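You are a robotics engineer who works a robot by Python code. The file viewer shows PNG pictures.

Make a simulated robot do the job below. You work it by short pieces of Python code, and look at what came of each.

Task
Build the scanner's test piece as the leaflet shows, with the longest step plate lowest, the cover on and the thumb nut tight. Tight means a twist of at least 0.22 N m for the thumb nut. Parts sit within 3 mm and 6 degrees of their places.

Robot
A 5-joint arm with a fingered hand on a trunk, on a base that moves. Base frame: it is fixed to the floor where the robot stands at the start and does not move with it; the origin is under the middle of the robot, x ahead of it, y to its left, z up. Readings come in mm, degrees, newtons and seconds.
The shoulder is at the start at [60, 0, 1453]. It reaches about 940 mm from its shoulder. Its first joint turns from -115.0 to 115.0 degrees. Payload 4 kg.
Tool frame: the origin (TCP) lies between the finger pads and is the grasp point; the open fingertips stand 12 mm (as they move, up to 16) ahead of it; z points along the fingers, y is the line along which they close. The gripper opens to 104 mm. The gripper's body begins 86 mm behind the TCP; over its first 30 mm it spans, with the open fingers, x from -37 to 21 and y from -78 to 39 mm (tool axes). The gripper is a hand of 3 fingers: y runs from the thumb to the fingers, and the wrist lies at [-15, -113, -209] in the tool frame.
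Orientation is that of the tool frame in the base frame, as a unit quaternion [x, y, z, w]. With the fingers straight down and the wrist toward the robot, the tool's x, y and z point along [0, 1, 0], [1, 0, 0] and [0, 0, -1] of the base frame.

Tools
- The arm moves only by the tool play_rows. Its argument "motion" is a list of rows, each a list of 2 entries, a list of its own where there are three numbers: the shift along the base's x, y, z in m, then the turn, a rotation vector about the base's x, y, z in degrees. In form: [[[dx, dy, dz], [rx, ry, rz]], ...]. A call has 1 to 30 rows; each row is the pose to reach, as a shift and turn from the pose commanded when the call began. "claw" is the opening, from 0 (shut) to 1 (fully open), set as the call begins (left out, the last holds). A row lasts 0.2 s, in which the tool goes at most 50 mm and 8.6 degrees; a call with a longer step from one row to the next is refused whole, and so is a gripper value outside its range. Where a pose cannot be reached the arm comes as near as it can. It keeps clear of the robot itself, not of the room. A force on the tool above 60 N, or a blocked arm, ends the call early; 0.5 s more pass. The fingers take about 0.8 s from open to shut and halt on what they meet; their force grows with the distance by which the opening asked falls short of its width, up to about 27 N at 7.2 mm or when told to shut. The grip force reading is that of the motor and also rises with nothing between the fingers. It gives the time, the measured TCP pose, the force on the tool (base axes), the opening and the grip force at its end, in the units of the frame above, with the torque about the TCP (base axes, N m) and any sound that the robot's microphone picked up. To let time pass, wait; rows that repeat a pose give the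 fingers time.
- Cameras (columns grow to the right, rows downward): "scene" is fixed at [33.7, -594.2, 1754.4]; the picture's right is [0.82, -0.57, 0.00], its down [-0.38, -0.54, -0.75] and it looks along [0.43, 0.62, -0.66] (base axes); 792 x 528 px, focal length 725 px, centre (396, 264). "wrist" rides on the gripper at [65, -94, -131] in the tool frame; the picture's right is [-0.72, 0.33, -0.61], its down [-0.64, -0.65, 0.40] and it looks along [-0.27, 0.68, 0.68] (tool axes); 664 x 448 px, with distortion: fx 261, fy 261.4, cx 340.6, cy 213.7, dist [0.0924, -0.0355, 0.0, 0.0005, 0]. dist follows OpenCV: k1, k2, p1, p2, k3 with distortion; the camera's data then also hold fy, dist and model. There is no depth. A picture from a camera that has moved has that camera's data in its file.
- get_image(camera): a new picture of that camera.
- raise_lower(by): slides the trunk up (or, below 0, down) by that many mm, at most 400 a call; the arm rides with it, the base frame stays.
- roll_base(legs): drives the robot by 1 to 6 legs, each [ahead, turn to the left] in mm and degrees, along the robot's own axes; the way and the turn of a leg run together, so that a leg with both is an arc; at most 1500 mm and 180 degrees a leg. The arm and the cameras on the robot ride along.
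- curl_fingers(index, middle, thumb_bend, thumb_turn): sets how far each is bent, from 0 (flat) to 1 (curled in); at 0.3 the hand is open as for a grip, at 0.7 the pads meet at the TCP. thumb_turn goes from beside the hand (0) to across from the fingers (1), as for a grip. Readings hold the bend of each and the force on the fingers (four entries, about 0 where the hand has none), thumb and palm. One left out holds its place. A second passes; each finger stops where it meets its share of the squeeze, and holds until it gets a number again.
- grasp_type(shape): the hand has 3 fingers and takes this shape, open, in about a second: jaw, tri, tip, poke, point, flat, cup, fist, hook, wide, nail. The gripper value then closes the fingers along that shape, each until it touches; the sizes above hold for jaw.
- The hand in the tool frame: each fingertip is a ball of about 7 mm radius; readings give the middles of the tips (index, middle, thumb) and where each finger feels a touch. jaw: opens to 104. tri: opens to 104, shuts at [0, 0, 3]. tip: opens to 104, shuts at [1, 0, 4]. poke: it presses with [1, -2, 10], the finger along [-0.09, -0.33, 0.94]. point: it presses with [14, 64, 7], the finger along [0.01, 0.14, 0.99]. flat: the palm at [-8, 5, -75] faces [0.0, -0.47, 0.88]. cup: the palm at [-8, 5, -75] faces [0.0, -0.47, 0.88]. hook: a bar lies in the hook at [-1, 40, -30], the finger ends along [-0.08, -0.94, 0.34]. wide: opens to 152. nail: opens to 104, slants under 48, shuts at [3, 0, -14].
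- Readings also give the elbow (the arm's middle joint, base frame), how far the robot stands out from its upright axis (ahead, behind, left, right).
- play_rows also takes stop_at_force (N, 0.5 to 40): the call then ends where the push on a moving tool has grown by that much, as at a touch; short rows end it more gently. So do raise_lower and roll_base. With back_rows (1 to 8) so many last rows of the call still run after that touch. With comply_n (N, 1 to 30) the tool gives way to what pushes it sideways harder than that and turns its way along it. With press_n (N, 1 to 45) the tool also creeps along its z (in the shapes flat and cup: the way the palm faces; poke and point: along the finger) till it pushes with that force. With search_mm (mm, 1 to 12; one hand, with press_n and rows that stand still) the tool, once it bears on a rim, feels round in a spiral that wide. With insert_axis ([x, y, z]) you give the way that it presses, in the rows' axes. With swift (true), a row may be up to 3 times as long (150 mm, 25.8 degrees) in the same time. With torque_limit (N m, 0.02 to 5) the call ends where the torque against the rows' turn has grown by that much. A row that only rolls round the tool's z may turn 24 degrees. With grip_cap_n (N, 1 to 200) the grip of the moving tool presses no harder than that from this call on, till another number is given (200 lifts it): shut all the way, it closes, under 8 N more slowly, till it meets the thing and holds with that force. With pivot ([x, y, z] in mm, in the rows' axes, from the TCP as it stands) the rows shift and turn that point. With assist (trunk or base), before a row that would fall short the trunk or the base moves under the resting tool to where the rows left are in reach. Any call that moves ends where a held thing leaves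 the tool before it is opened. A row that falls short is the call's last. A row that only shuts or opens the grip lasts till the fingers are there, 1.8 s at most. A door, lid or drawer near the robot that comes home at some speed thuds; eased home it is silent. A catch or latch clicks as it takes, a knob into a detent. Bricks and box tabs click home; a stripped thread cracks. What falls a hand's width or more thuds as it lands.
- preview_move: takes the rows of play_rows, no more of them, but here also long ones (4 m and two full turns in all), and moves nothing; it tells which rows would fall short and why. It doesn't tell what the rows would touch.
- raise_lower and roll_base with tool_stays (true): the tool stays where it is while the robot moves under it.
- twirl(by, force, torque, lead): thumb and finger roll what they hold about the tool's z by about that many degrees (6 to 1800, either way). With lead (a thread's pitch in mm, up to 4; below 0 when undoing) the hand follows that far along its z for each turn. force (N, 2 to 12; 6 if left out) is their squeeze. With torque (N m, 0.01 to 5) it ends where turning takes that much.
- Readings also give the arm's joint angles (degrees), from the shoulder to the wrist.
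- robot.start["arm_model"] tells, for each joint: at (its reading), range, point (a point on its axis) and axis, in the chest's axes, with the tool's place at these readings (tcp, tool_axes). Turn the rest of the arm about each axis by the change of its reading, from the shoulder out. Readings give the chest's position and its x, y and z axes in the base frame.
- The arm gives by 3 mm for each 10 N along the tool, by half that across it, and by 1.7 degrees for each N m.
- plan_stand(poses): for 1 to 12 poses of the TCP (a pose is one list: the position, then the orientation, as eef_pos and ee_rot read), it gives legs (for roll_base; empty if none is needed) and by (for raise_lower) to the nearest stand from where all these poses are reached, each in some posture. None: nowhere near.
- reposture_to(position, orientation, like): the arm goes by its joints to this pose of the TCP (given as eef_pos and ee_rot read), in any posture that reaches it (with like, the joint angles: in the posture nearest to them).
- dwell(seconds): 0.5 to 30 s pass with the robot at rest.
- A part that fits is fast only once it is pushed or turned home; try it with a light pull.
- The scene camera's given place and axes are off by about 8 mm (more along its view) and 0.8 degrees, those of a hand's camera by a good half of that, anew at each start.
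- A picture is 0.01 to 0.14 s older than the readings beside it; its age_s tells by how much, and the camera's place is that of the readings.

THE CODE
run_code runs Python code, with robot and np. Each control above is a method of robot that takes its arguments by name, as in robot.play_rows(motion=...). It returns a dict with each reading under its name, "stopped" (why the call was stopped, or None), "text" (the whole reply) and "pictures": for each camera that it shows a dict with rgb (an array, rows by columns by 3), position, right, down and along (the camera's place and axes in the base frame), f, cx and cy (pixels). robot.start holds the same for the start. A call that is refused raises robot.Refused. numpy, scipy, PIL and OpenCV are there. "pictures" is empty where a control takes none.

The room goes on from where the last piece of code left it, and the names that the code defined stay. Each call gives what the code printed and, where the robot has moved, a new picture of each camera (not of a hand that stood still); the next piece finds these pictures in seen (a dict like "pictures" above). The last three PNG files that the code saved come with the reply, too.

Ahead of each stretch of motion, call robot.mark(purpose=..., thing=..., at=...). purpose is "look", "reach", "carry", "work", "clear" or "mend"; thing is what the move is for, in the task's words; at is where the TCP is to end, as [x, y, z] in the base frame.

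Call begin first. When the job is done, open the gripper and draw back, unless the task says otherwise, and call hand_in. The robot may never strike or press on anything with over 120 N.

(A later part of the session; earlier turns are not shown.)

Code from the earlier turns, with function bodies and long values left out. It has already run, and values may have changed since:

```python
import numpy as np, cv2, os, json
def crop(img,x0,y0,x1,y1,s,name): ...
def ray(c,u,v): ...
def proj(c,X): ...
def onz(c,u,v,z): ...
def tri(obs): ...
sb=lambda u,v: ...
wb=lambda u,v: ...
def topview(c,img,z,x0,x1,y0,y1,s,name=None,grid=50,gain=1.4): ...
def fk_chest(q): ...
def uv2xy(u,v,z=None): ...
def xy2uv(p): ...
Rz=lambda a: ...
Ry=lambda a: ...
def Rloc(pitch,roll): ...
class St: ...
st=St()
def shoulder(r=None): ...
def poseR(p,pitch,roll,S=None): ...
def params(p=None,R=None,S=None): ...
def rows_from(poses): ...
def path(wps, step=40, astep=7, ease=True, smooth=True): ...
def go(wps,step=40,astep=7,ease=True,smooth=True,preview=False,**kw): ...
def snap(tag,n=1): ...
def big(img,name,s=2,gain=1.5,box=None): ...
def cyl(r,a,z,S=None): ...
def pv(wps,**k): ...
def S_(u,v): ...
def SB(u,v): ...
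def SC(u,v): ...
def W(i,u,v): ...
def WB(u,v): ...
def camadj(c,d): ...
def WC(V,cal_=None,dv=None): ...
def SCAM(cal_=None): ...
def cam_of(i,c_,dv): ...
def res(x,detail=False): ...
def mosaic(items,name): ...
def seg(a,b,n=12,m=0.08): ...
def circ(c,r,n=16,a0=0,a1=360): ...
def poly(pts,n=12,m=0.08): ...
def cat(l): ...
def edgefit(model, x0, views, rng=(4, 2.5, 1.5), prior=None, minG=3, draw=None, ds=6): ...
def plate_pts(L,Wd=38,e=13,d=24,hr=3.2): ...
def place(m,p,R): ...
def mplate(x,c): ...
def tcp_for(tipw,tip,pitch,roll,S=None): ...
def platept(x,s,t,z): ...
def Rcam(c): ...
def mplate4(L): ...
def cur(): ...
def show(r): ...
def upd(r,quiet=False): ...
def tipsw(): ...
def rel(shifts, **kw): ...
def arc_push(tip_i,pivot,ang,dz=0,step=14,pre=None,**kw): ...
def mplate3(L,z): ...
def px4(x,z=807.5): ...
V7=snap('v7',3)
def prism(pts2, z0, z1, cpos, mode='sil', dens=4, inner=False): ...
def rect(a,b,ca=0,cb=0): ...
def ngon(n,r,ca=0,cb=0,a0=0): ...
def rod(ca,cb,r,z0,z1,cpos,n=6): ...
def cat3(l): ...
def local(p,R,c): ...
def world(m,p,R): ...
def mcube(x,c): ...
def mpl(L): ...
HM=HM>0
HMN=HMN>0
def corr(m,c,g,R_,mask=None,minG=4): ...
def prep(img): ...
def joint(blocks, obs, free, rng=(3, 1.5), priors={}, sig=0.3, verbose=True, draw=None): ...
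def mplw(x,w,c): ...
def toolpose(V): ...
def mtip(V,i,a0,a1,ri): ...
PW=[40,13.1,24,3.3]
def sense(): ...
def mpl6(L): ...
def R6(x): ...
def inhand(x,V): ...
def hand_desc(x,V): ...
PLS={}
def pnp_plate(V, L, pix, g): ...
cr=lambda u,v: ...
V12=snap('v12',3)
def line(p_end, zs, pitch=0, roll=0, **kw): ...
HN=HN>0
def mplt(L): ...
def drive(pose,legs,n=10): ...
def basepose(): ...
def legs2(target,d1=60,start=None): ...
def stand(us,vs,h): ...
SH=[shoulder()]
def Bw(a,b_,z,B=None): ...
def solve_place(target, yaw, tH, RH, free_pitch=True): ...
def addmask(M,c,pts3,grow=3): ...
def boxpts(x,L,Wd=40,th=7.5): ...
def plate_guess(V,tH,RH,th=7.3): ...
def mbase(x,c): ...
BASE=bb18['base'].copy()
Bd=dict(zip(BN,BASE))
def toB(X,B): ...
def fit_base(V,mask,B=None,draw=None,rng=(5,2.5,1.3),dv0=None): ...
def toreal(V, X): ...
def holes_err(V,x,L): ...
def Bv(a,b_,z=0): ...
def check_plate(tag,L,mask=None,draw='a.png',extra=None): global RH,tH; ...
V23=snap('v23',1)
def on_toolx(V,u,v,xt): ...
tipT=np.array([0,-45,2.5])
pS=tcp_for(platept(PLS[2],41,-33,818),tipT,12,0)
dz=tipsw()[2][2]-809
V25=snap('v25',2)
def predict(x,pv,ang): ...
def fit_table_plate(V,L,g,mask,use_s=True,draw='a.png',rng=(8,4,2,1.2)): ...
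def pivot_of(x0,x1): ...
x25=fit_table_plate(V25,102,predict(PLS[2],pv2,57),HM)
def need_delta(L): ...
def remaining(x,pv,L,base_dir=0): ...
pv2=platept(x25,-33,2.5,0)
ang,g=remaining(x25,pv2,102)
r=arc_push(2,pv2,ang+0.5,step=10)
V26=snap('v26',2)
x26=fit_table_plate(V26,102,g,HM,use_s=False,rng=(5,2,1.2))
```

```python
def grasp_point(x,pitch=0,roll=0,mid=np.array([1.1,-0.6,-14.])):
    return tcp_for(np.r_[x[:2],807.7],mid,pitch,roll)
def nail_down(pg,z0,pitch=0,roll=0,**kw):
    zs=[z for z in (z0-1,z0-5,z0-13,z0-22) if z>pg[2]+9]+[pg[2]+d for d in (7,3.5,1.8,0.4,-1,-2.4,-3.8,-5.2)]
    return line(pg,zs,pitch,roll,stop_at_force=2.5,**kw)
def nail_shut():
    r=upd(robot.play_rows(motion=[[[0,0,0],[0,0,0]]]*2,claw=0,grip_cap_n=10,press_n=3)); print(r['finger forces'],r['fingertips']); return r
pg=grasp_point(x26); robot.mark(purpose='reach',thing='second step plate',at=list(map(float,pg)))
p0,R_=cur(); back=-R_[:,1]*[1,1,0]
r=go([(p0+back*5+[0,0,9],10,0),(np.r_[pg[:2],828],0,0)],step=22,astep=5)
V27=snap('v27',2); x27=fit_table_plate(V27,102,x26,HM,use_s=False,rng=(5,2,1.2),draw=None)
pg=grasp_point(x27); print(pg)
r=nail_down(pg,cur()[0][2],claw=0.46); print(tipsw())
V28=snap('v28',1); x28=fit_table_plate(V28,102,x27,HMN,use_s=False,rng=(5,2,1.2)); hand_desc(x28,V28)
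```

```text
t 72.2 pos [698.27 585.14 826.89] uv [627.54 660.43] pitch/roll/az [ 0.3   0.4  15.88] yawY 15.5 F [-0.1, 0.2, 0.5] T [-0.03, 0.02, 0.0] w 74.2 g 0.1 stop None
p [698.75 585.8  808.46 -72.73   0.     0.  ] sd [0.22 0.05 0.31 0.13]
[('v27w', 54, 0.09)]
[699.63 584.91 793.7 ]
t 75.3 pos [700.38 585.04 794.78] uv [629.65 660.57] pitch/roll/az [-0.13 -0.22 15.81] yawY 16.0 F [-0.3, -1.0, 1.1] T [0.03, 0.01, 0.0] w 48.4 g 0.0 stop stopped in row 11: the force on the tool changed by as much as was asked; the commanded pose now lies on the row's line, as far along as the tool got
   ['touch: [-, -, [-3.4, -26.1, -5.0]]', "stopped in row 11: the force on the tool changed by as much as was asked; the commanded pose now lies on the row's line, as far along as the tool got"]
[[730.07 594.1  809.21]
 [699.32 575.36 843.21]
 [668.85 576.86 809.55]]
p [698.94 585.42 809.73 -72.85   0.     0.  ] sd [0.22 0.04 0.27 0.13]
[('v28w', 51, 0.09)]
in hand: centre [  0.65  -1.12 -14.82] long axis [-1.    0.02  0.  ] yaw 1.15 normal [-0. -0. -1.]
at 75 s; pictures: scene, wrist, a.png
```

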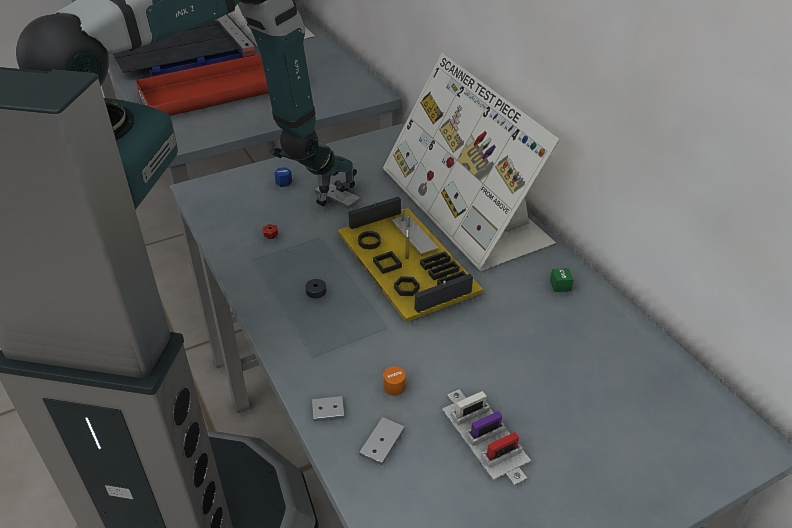

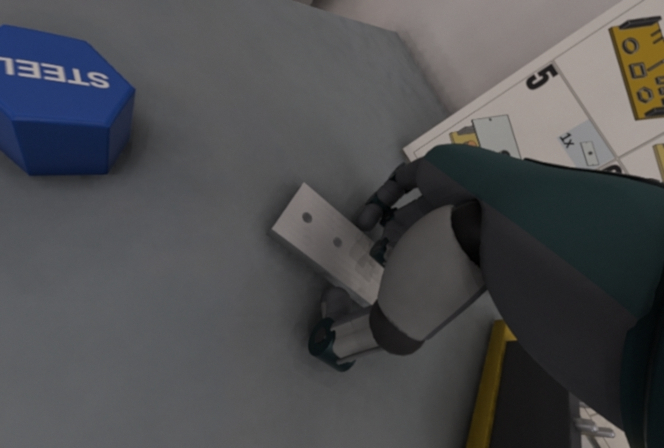

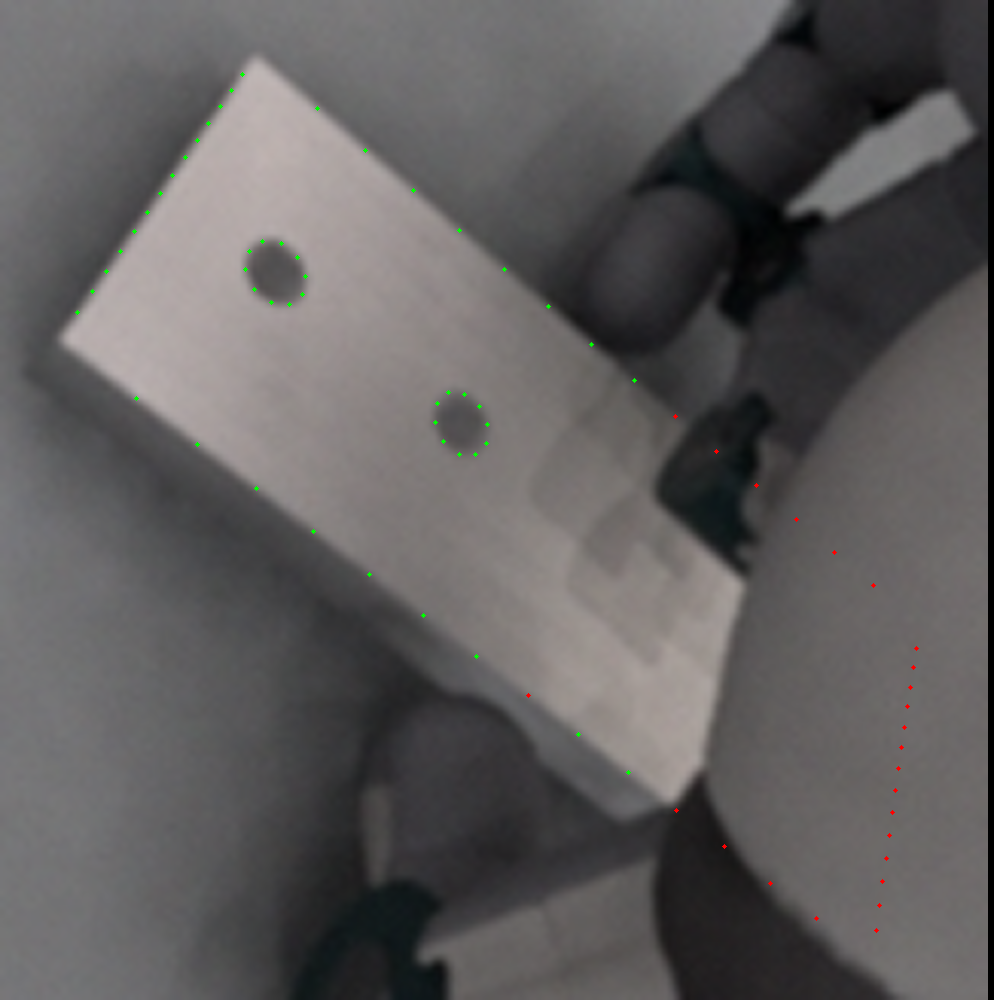

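```python
r=nail_shut()
tH,RH=inhand(x28,V28)
pT,pi_,ro_,tilt=solve_place(Bw(Bd['pa'],Bd['pb']+PW[1]-51,864),BASE[3]-90,tH,RH)
robot.mark(purpose='carry',thing='second step plate',at=[float(pT[0]),float(pT[1]),815])
r=rel([[0,0,z] for z in (4,12,22)]); print(r['finger forces'],r['fingertips'])
def held_plate(tag,L,draw='a.png',mask=None):
    global tH,RH
    V=snap(tag,3); g=plate_guess(V,tH,RH)
    x=joint({'p':g},[(mplt(L),'p',V,'w',HN if mask is None else mask)],['p'],rng=(4,2,1.2),priors={'p':(g,[1.5,1.5,1.5,3,2,2,.3])},draw=(draw,[0]))['p']; hand_desc(x,V); tH,RH=inhand(x,V); return V,x
V29,x29=held_plate('v29',102)
print(solve_place(Bw(Bd['pa'],Bd['pb']+PW[1]-51,864),BASE[3]-90,tH,RH))
```

```text
t 77.0 pos [700.22 584.33 793.33] uv [629.57 659.84] pitch/roll/az [-0.1  -0.31 15.76] yawY 16.0 F [-0.6, -1.0, 3.1] T [-0.01, -0.01, 0.03] w 34.9 g 9.3 stop None
   ['mean force: [-0.38, -0.17, 3.48]', 'touch: [[-0.5, 18.4, -10.7], -, [0.8, -20.4, -10.8]]']
[10.9, 0.0, 0.0, 0.0, 11.3, 0.0] [[2.4, 23.5, -14.0], [-8.5, -3.6, -56.0], [0.7, -26.9, -15.4]]
t 78.1 pos [700.74 584.51 814.65] uv [630.07 660.08] pitch/roll/az [-0.17 -0.23 15.78] yawY 15.9 F [-0.2, -1.2, -0.8] T [-0.02, 0.02, 0.01] w 34.6 g 10.0 stop None
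   ['touch: [[-0.3, 20.0, -11.5], -, [-0.2, -21.5, -11.1]]']
[9.3, 0.1, 0.0, 0.0, 9.2, 0.0] [[2.4, 23.5, -14.0], [-9.2, -3.0, -58.3], [2.0, -26.0, -15.6]]
p [697.55 585.39 829.43 -74.04  -1.56  -1.17   7.86] sd [0.27 0.05 0.32 0.23 0.39 0.36 0.17]
[('v29w', 52, 0.08)]
in hand: centre [  1.91  -2.49 -15.02] long axis [-1.    0.   -0.03] yaw 0.03 normal [ 0.03 -0.01 -1.  ]
(array([749.31, 363.79, 848.98]), np.float64(-0.843869554259661), np.float64(-1.7022639206778378), np.float64(2.6487878178977997))
at 78 s; pictures: scene, wrist, a.png
```

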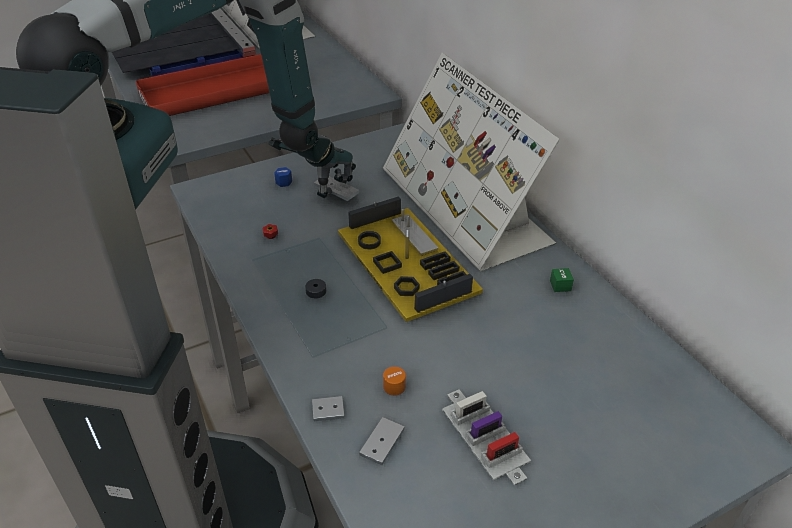

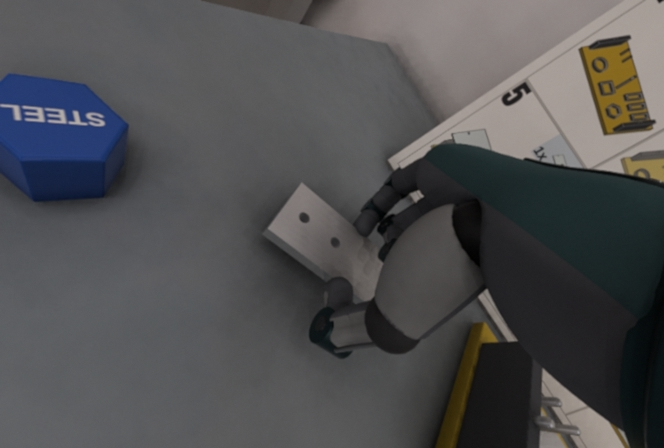

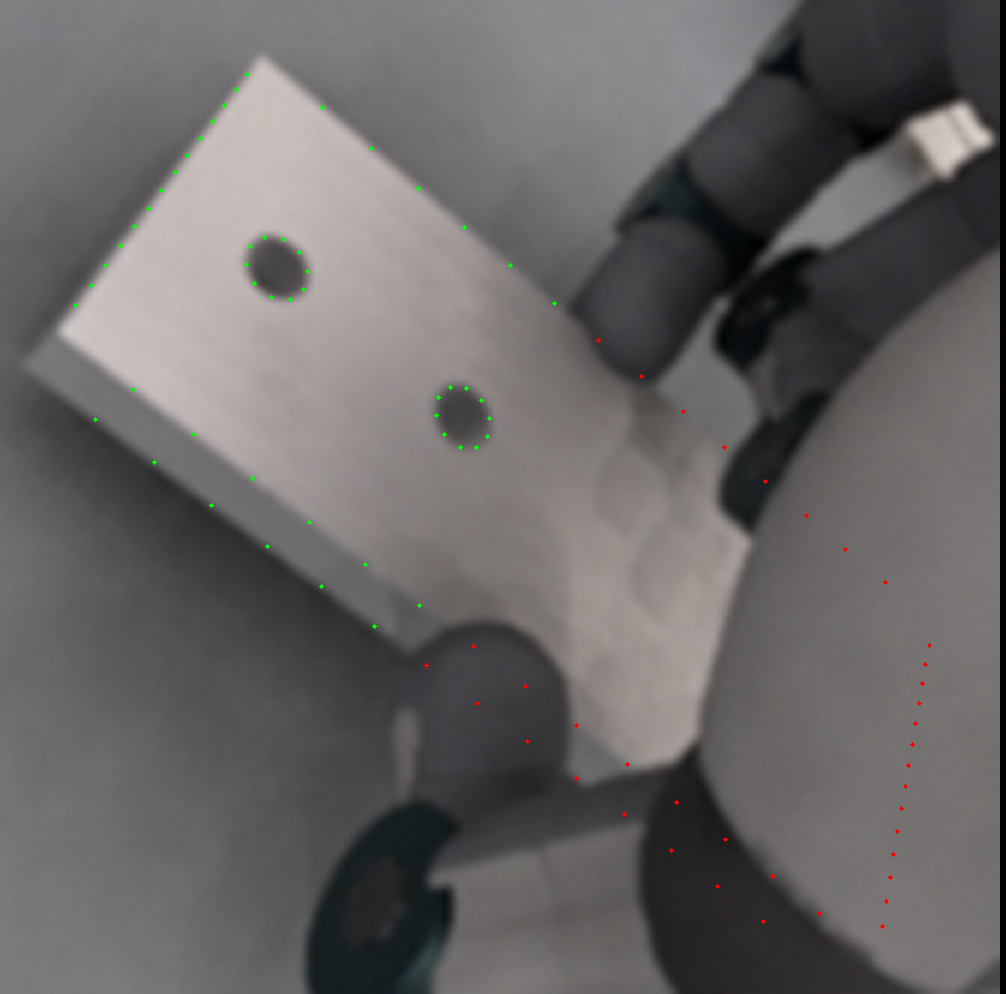

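```python
def place_tcp(target,pitch,roll): return tcp_for(target,tH,pitch,roll)
def stack_pts(n): return [boxpts(np.r_[Bw(Bd['pa'],Bd['pb']+PW[1]-L/2,BASE[2]+7.3*(i+1)),BASE[3]-90,0,0],L) for i,L in enumerate((128,102,76,50)[:n])]
pT=place_tcp(Bw(Bd['pa'],Bd['pb']+PW[1]-51,866),-0.5,-0.3)
r=go([([706,565,862],0,0),([728,480,888],0,0),([745,385,875],-.3,-.2),(pT,-0.5,-0.3)],step=32)
st.dv=np.array([1,1,0,0,0,0.])
V30,x30,e=check_plate('v30',102,extra=stack_pts(1))
```

```text
t 80.7 pos [749.07 364.08 849.42] uv [703.04 446.54] pitch/roll/az [-0.47 -0.38 -8.06] yawY -7.7 F [1.0, 0.1, -0.8] T [-0.01, -0.02, 0.02] w 34.6 g 10.0 stop None
   ['touch: [[0.1, 19.1, -12.1], -, [0.3, -20.1, -10.6]]']
p [746.32 366.6  864.43 -96.75  -0.72   0.01   7.55] sd [0.28 0.12 0.35 0.26 0.47 0.39 0.17]
[('v30w', 50, 0.09)]
in hand: centre [  2.07  -2.43 -14.92] long axis [-1.    0.02 -0.01] yaw 0.91 normal [ 0.01 -0.01 -1.  ]
dv_v30 [1.02 1.41 0.99 0.12 0.03 0.08] sd [0.16 0.13 0.1  0.04 0.04 0.03]
[('v30w', 139, 0.12)]
holes minus pins (a,b,height of underside) [-0.54 -1.55 40.34] [-0.64 -1.55 40.61] yaw err -0.22
at 81 s; pictures: scene, wrist, a.png
```

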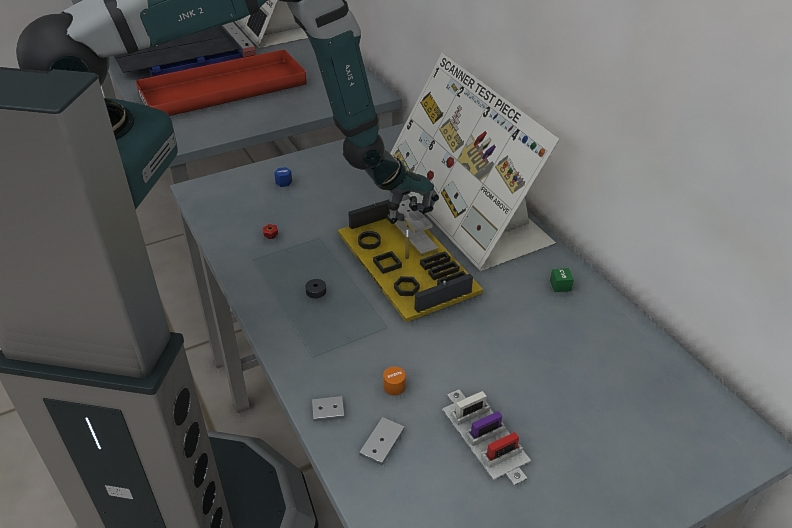

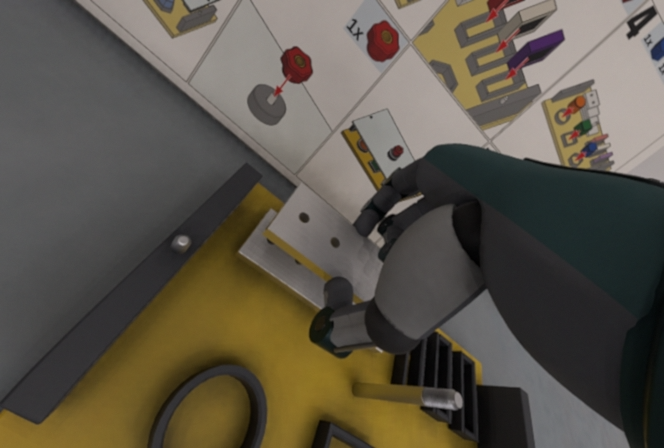

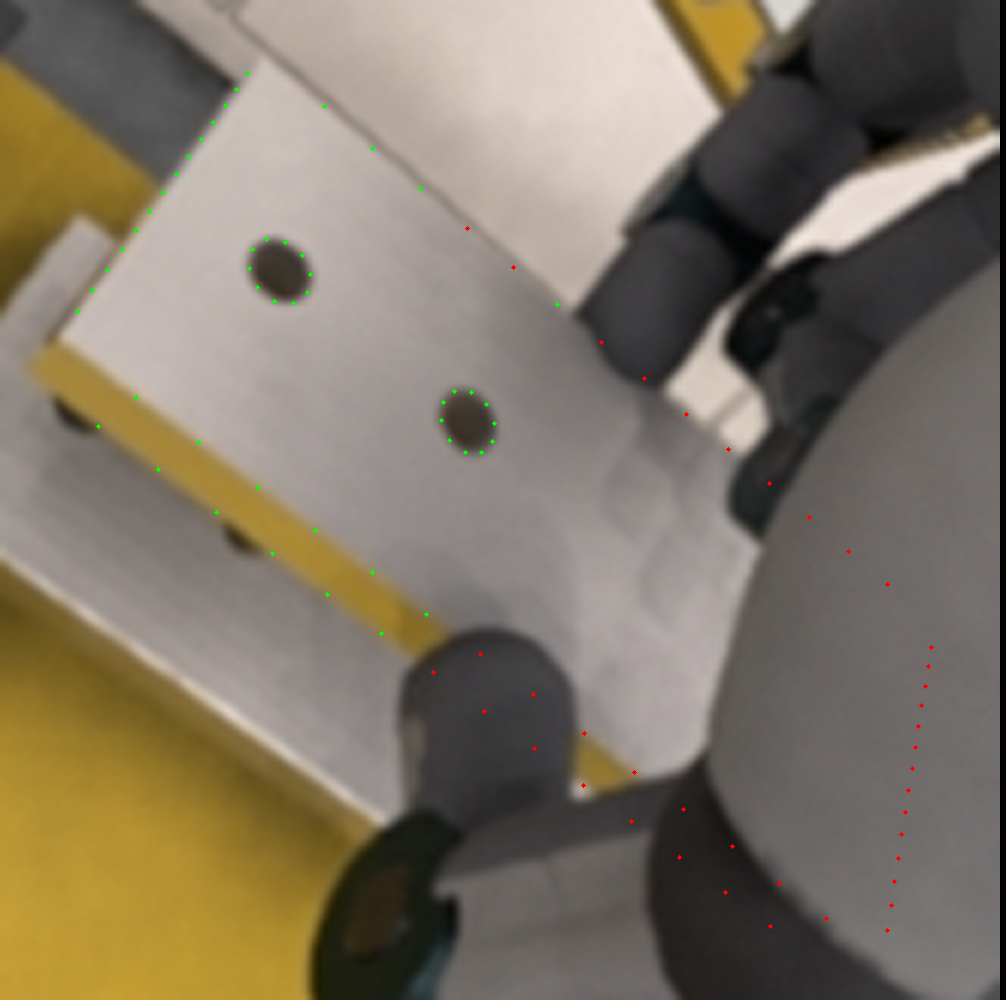

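```python
def thread_on(L,n,tag,e):
    m=e.mean(0); r=rel([Bv(-m[0],-m[1],-(m[2]-37.5))])
    V,x,e=check_plate(tag+'a',L,extra=stack_pts(n),draw=None); m=e.mean(0)
    if np.hypot(m[0],m[1])>1.8: return V,x,e,False
    r=rel([Bv(-m[0],-m[1],-z) for z in (1,3,5,7,9,12)],stop_at_force=4)
    V,x,e=check_plate(tag+'b',L,extra=stack_pts(n)); return V,x,e,True
V31,x31,e,ok=thread_on(102,1,'v31',e)
```

```text
t 81.3 pos [751.29 365.26 846.57] uv [705.12 447.96] pitch/roll/az [-0.41 -0.13 -7.88] yawY -7.8 F [0.1, 0.5, -1.2] T [-0.01, 0.05, -0.02] w 34.6 g 9.9 stop None
   ['touch: [[-0.2, 20.3, -12.0], -, [1.3, -19.8, -11.1]]']
p [748.66 367.37 861.28 -96.93  -0.44  -0.01   7.58] sd [0.26 0.12 0.34 0.26 0.46 0.41 0.16]
[('v31aw', 49, 0.1)]
in hand: centre [  2.1   -2.51 -14.91] long axis [-1.    0.02 -0.01] yaw 0.86 normal [ 0.01 -0.01 -1.  ]
dv_v31a [ 0.52  2.17 -0.31  0.17 -0.04 -0.05] sd [0.15 0.12 0.1  0.04 0.04 0.03]
[('v31aw', 137, 0.12)]
holes minus pins (a,b,height of underside) [ 0.25 -0.05 37.58] [ 0.15 -0.04 37.74] yaw err -0.25
t 83.0 pos [749.49 365.28 836.18] uv [703.32 447.78] pitch/roll/az [-0.51 -0.21 -7.93] yawY -7.8 F [1.9, 2.8, 0.3] T [0.01, 0.0, -0.03] w 34.2 g 10.1 stop None
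   ['touch: [[-0.2, 19.9, -11.1], -, [-0.1, -20.0, -9.4]]']
p [747.32 367.76 854.39 -97.69  -4.22  -1.3    7.18] sd [0.32 0.12 0.41 0.27 0.67 0.78 0.28]
[('v31bw', 24, 0.1)]
in hand: centre [  2.38  -2.81 -18.27] long axis [-1.   -0.   -0.07] yaw -0.09 normal [ 0.07 -0.04 -1.  ]
dv_v31b [ 0.44  2.43  0.12  0.11 -0.03  0.1 ] sd [0.14 0.11 0.09 0.04 0.04 0.03]
[('v31bw', 133, 0.13)]
holes minus pins (a,b,height of underside) [-0.33 -0.67 28.27] [-0.84 -0.61 29.9 ] yaw err -1.22
at 83 s; pictures: scene, wrist, a.png
```

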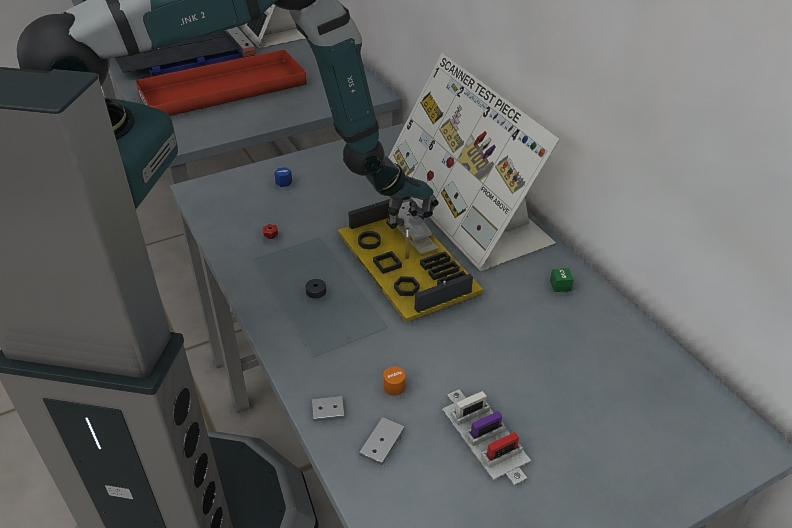

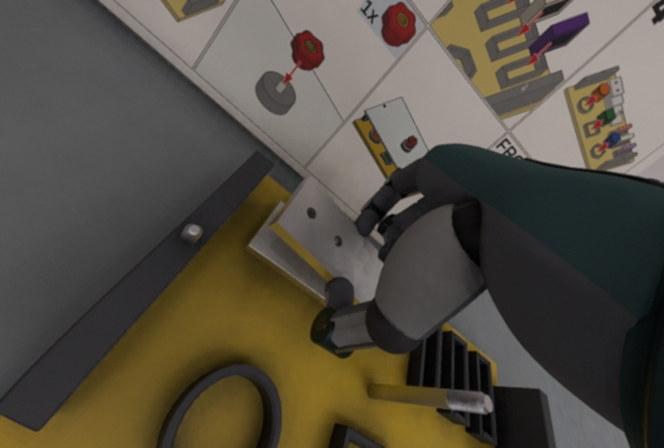

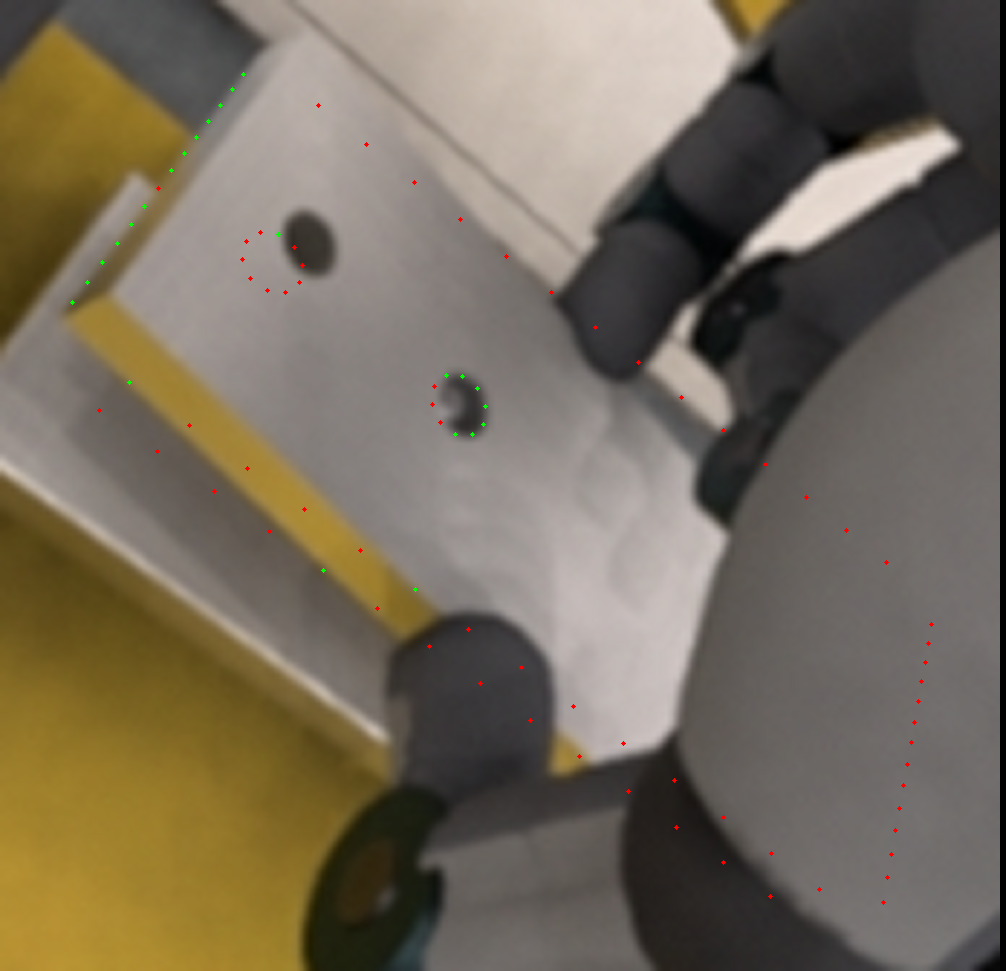

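```python
big(V31['w']['rgb'],'b.png',8,box=(240,160,380,310))
V=V31
q=lambda u,v:(u,v)
print(proj(WC(V),x31[:3]+np.array([[-51,20,0],[-51,-20,0],[-38,0,0],[-14,0,0]])@R6(x31).T))
def dark_blob(img,u,v,r=7):
    a=img[int(v)-r:int(v)+r+1,int(u)-r:int(u)+r+1].astype(float).mean(2); w=np.clip(np.median(a)-12-a,0,None); Y,X=np.mgrid[:a.shape[0],:a.shape[1]]
    return (int(u)-r+.5+(w*X).sum()/w.sum(),int(v)-r+.5+(w*Y).sum()/w.sum())
h1=dark_blob(V['w']['rgb'],311,213); print(h1)
g=np.r_[pnp_plate(V,102,{(-51,-20,-7.5):(270.6,223.2),(-51,-20,0):(276.5,220.5),(-38,0,0):h1,(-14,0,0):(338,241.5),(-51,20,0):(310,176.5)},x31[:6]),7.5]
x31=joint({'p':g},[(mplt(102),'p',V,'w',HN)],['p'],rng=(2.5,1.2),priors={'p':(g,[1.5,1.5,1.5,3,3,3,.2])},draw=('a.png',[0]))['p']; hand_desc(x31,V); tH,RH=inhand(x31,V)
e=holes_err(V,x31,102)
for s in(-38,-14): print('top',toB(toreal(V,x31[:3]+R6(x31)@[s,0,0]),BASE))
print(st.r['finger forces'],st.r['fingertips'])
```

```text
[[302.54 180.68]
 [267.21 227.72]
 [305.09 216.27]
 [337.3  241.  ]]
(np.float64(311.51847575057735), np.float64(213.36867520470292))
p [748.04 366.99 850.54 -97.91   8.78  -2.13   7.78] sd [0.28 0.17 0.32 0.26 0.41 0.35 0.14]
[('v31bw', 48, 0.09)]
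in hand: centre [  1.73  -1.96 -14.42] long axis [-0.99 -0.    0.16] yaw -0.06 normal [-0.16 -0.03 -0.99]
holes minus pins (a,b,height of underside) [ 0.43 -0.01 32.47] [-0.1   0.29 28.67] yaw err -1.27
top [ 47.82 104.24  40.17]
top [47.29 80.55 36.37]
[10.8, 0.0, 0.1, 0.0, 8.6, 0.1] [[2.4, 23.5, -14.0], [-9.2, -3.0, -58.3], [0.9, -25.6, -14.9]]
at 83 s; pictures: b.png, a.png
```

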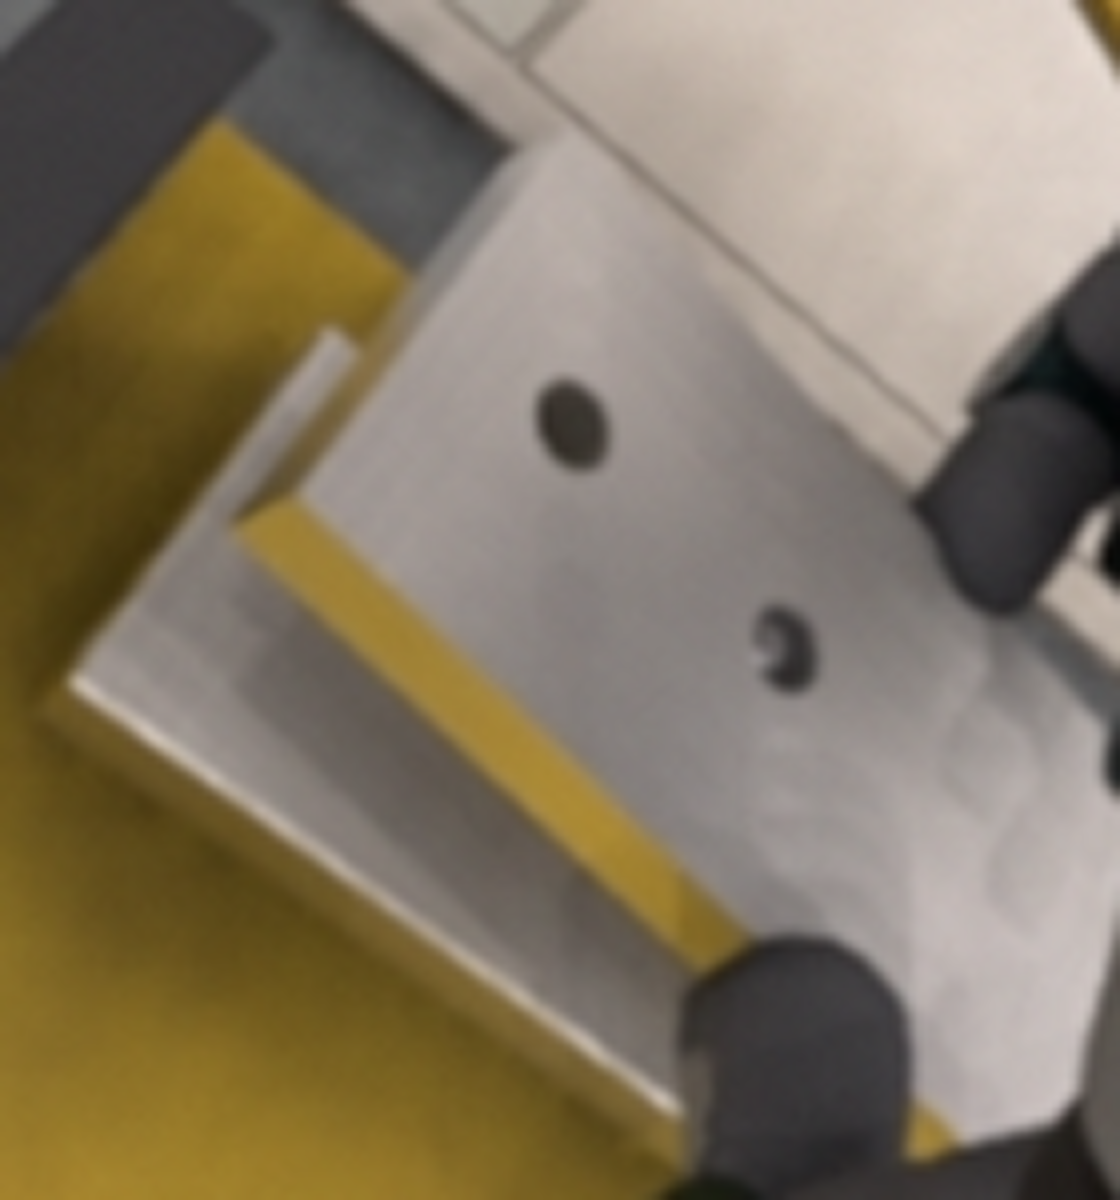

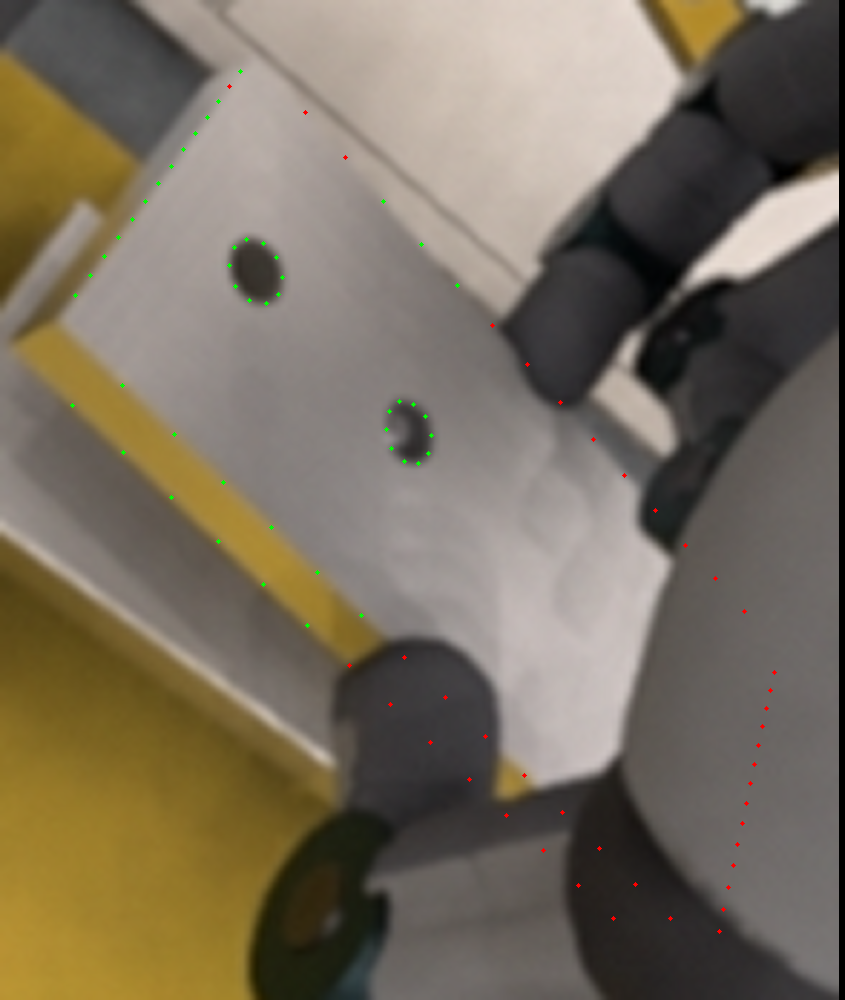

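```python
robot.mark(purpose='mend',thing='second step plate',at=[749.5,365,839])
r=rel([Bv(0,-0.4,1),Bv(0,-0.4,2),Bv(0,-0.4,3),Bv(0,-0.4,3),Bv(0,-0.4,3)])
def check_plate2(tag,L,n,draw='a.png'):
    # as check_plate, with a search over the pivot angle in the pinch
    global tH,RH
    V=snap(tag,3); best=None
    piv=np.array([1.5,0,-11.5])
    for a in (0,-3,3,-6,6,-9,9,-12):
        Rr=Ry(a); g=plate_guess(V,piv+Rr@(tH-piv),Rr@RH,7.6); c=WC(V)
        tq,n_,ok=corr(mplt(L)(g,c),c,prep(V['w']['rgb']),1.8,HN,6); sc=ok[56:76].sum()*2+ok.sum()
        if best is None or sc>best[0]: best=(sc,g)
    g=best[1]
    x=joint({'p':g},[(mplt(L),'p',V,'w',HN)],['p'],rng=(3,2,1.2),priors={'p':(g,[1.5,1.5,1.5,3,3,2,.2])},draw=(draw,[0]) if draw else None)['p']; hand_desc(x,V)
    tH,RH=inhand(x,V); M=addmask(HN,WC(V),boxpts(x,L))
    for e_ in stack_pts(n): M=addmask(M,WC(V),e_)
    fit_base(V,M,dv0=st.dv); st.dv=V['dv']
    return V,x,holes_err(V,x,L)
V32,x32,e=check_plate2('v32',102,1)
```

```text
t 84.0 pos [748.95 364.59 838.91] uv [702.86 447.03] pitch/roll/az [-0.47 -0.29 -7.97] yawY -7.8 F [0.4, 1.6, -0.5] T [-0.03, -0.01, 0.01] w 34.4 g 10.2 stop None
   ['mean force: [1.04, 1.54, -0.46]', 'touch: [[-0.4, 20.1, -11.7], -, [-1.0, -19.9, -8.5]]']
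p [747.04 367.58 852.94 -98.25   3.98  -2.65   7.74] sd [0.26 0.14 0.33 0.26 0.47 0.43 0.14]
[('v32w', 45, 0.09)]
in hand: centre [  2.76  -2.25 -13.68] long axis [-1.   -0.01  0.08] yaw -0.35 normal [-0.08 -0.04 -1.  ]
dv_v32 [ 0.51  2.53  1.04  0.19 -0.07  0.06] sd [0.14 0.12 0.09 0.04 0.04 0.03]
[('v32w', 132, 0.11)]
holes minus pins (a,b,height of underside) [ 0.42  0.01 31.16] [-0.22  0.09 29.3 ] yaw err -1.53
at 84 s; pictures: scene, wrist, a.png
```

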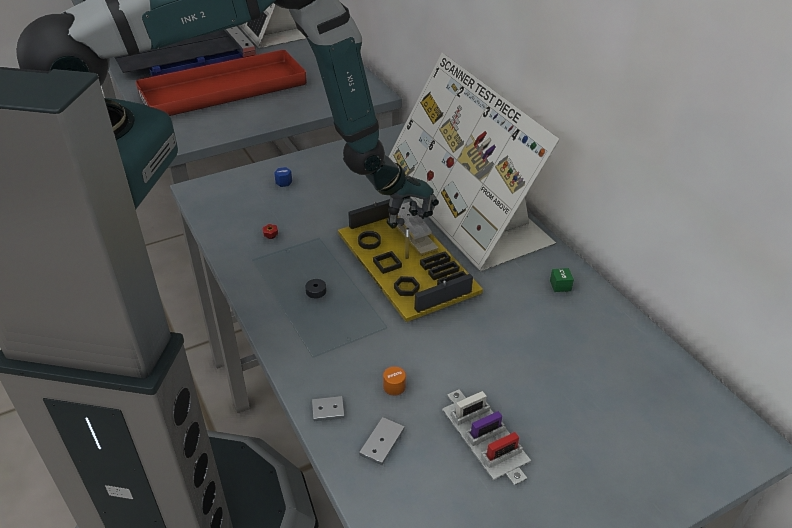

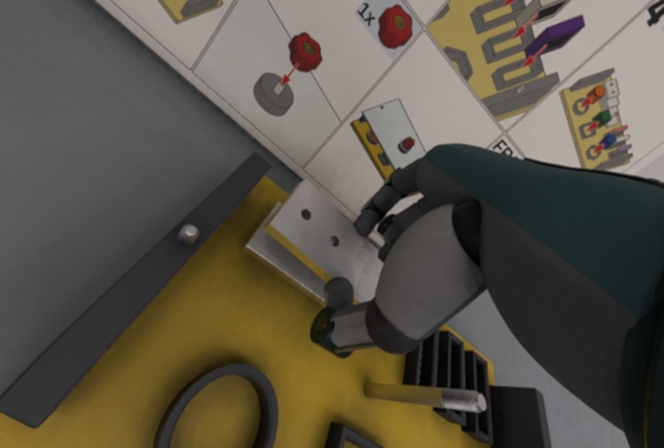

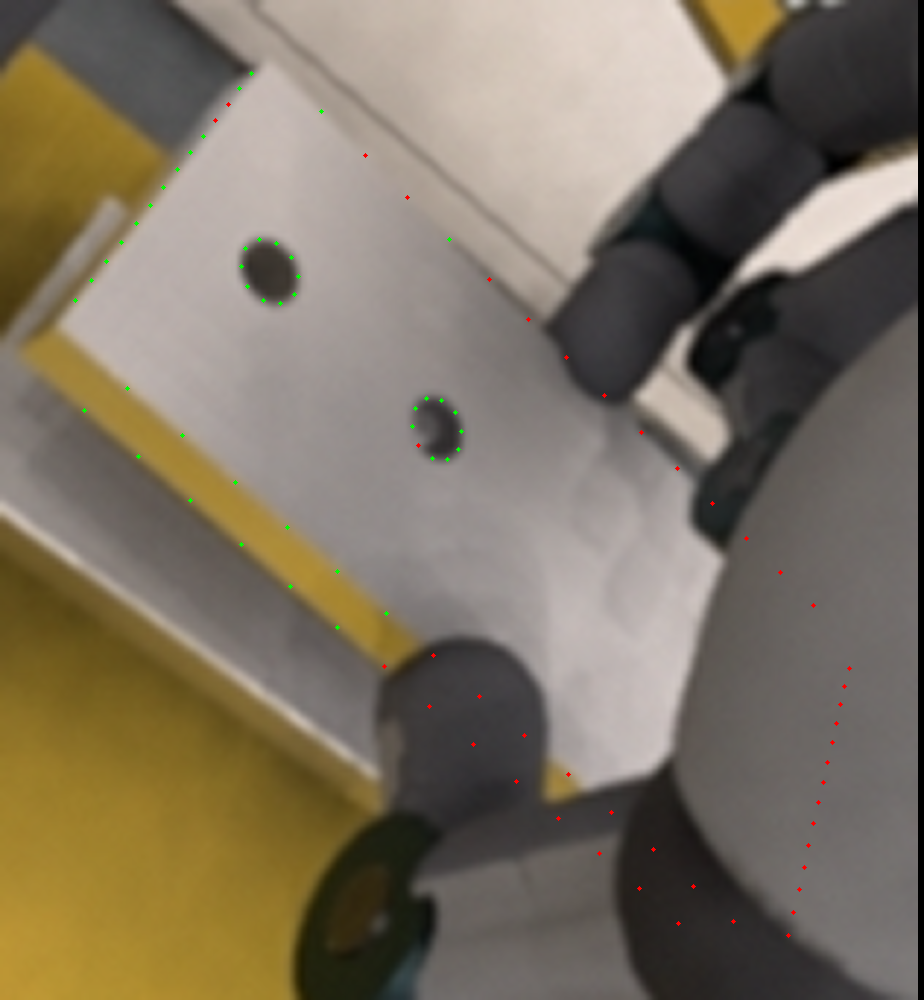

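```python
r=rel([Bv(0,0,1.0),Bv(0,0,1.6),Bv(0.7,1.0,1.6),Bv(0.7,1.0,1.6),Bv(0.7,1.0,1.6),Bv(0.7,1.0,1.6)])
V33,x33,e=check_plate2('v33',102,1)
```

```text
t 85.3 pos [750.   364.58 840.54] uv [703.91 447.14] pitch/roll/az [-0.35 -0.29 -8.  ] yawY -7.7 F [-0.3, 0.2, -0.7] T [0.0, -0.01, 0.02] w 34.3 g 10.4 stop None
   ['mean force: [-0.31, -0.12, -0.88]', 'touch: [[-0.3, 19.7, -11.3], -, [-2.4, -19.8, -8.9]]']
p [747.79 366.67 853.87 -97.04   2.21  -3.05   7.7 ] sd [0.26 0.13 0.34 0.27 0.48 0.37 0.15]
[('v33w', 51, 0.09)]
in hand: centre [  2.46  -2.45 -13.37] long axis [-1.    0.01  0.05] yaw 0.72 normal [-0.05 -0.05 -1.  ]
dv_v33 [ 0.01  0.91 -0.33  0.07 -0.03  0.  ] sd [0.14 0.12 0.09 0.04 0.04 0.03]
[('v33w', 129, 0.17)]
holes minus pins (a,b,height of underside) [ 0.35  0.5  32.16] [ 0.19  0.53 31.07] yaw err -0.40
at 85 s; pictures: scene, wrist, a.png
```

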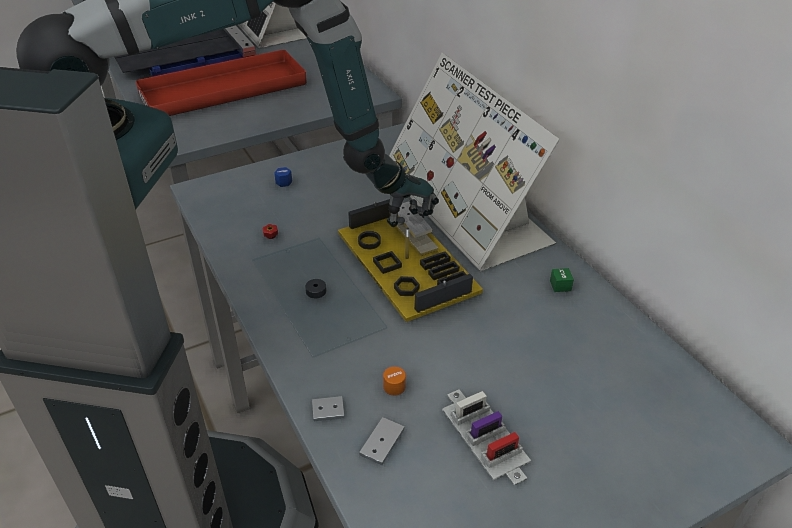

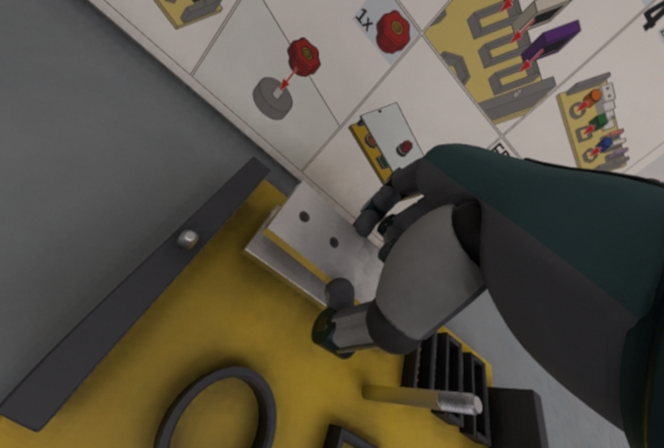

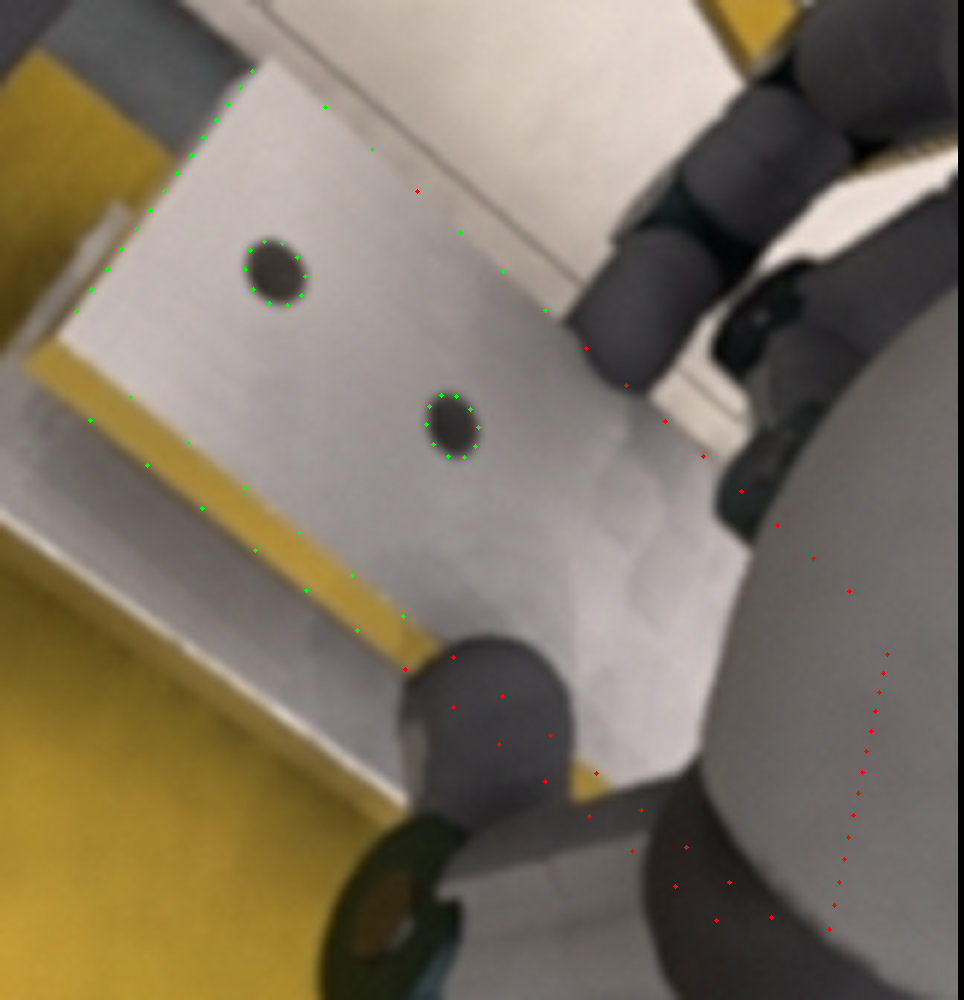

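```python
robot.mark(purpose='carry',thing='second step plate',at=[750,364.6,816])
def move_held(pt,shifts,dpitch=0,droll=0,**kw):
    # pt: point in the tool frame that follows the shifts
    p0,Rc=cur(); pi,ro,_=params(); X=p0+Rc@pt; ps=[]
    for s in shifts:
        p=tcp_for(X+np.array(s),pt,pi+dpitch,ro+droll); ps.append((p,poseR(p,pi+dpitch,ro+droll)[0]))
    return upd(robot.play_rows(motion=rows_from(ps),**kw))
mid=tH+RH@[-26,0,-4]
r=move_held(mid,[Bv(-0.1,-0.1,-z) for z in (0.5,2,4,6,8,8,8)],dpitch=-2.2,stop_at_force=4)
V34,x34,e=check_plate2('v34',102,1)
```

```text
t 86.9 pos [749.4  366.05 831.16] uv [703.15 448.53] pitch/roll/az [-2.3  -0.28 -7.77] yawY -7.6 F [-0.3, 0.3, -1.6] T [-0.02, 0.0, 0.01] w 34.4 g 10.1 stop None
   ['mean force: [0.43, -0.23, -0.88]', 'touch: [[0.2, 19.5, -11.1], -, [-2.0, -19.5, -8.8]]']
p [748.16 369.03 844.8  -97.91   2.09  -1.02   7.67] sd [0.27 0.12 0.37 0.23 0.45 0.35 0.14]
[('v34w', 51, 0.08)]
in hand: centre [  2.62  -2.23 -13.34] long axis [-1.   -0.    0.04] yaw -0.23 normal [-0.04 -0.05 -1.  ]
dv_v34 [ 1.23  2.87  0.4   0.16 -0.07  0.12] sd [0.14 0.11 0.09 0.04 0.04 0.03]
[('v34w', 133, 0.12)]
holes minus pins (a,b,height of underside) [ 0.52  0.79 22.45] [-0.04  0.82 21.45] yaw err -1.33
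at 87 s; pictures: scene, wrist, a.png
```

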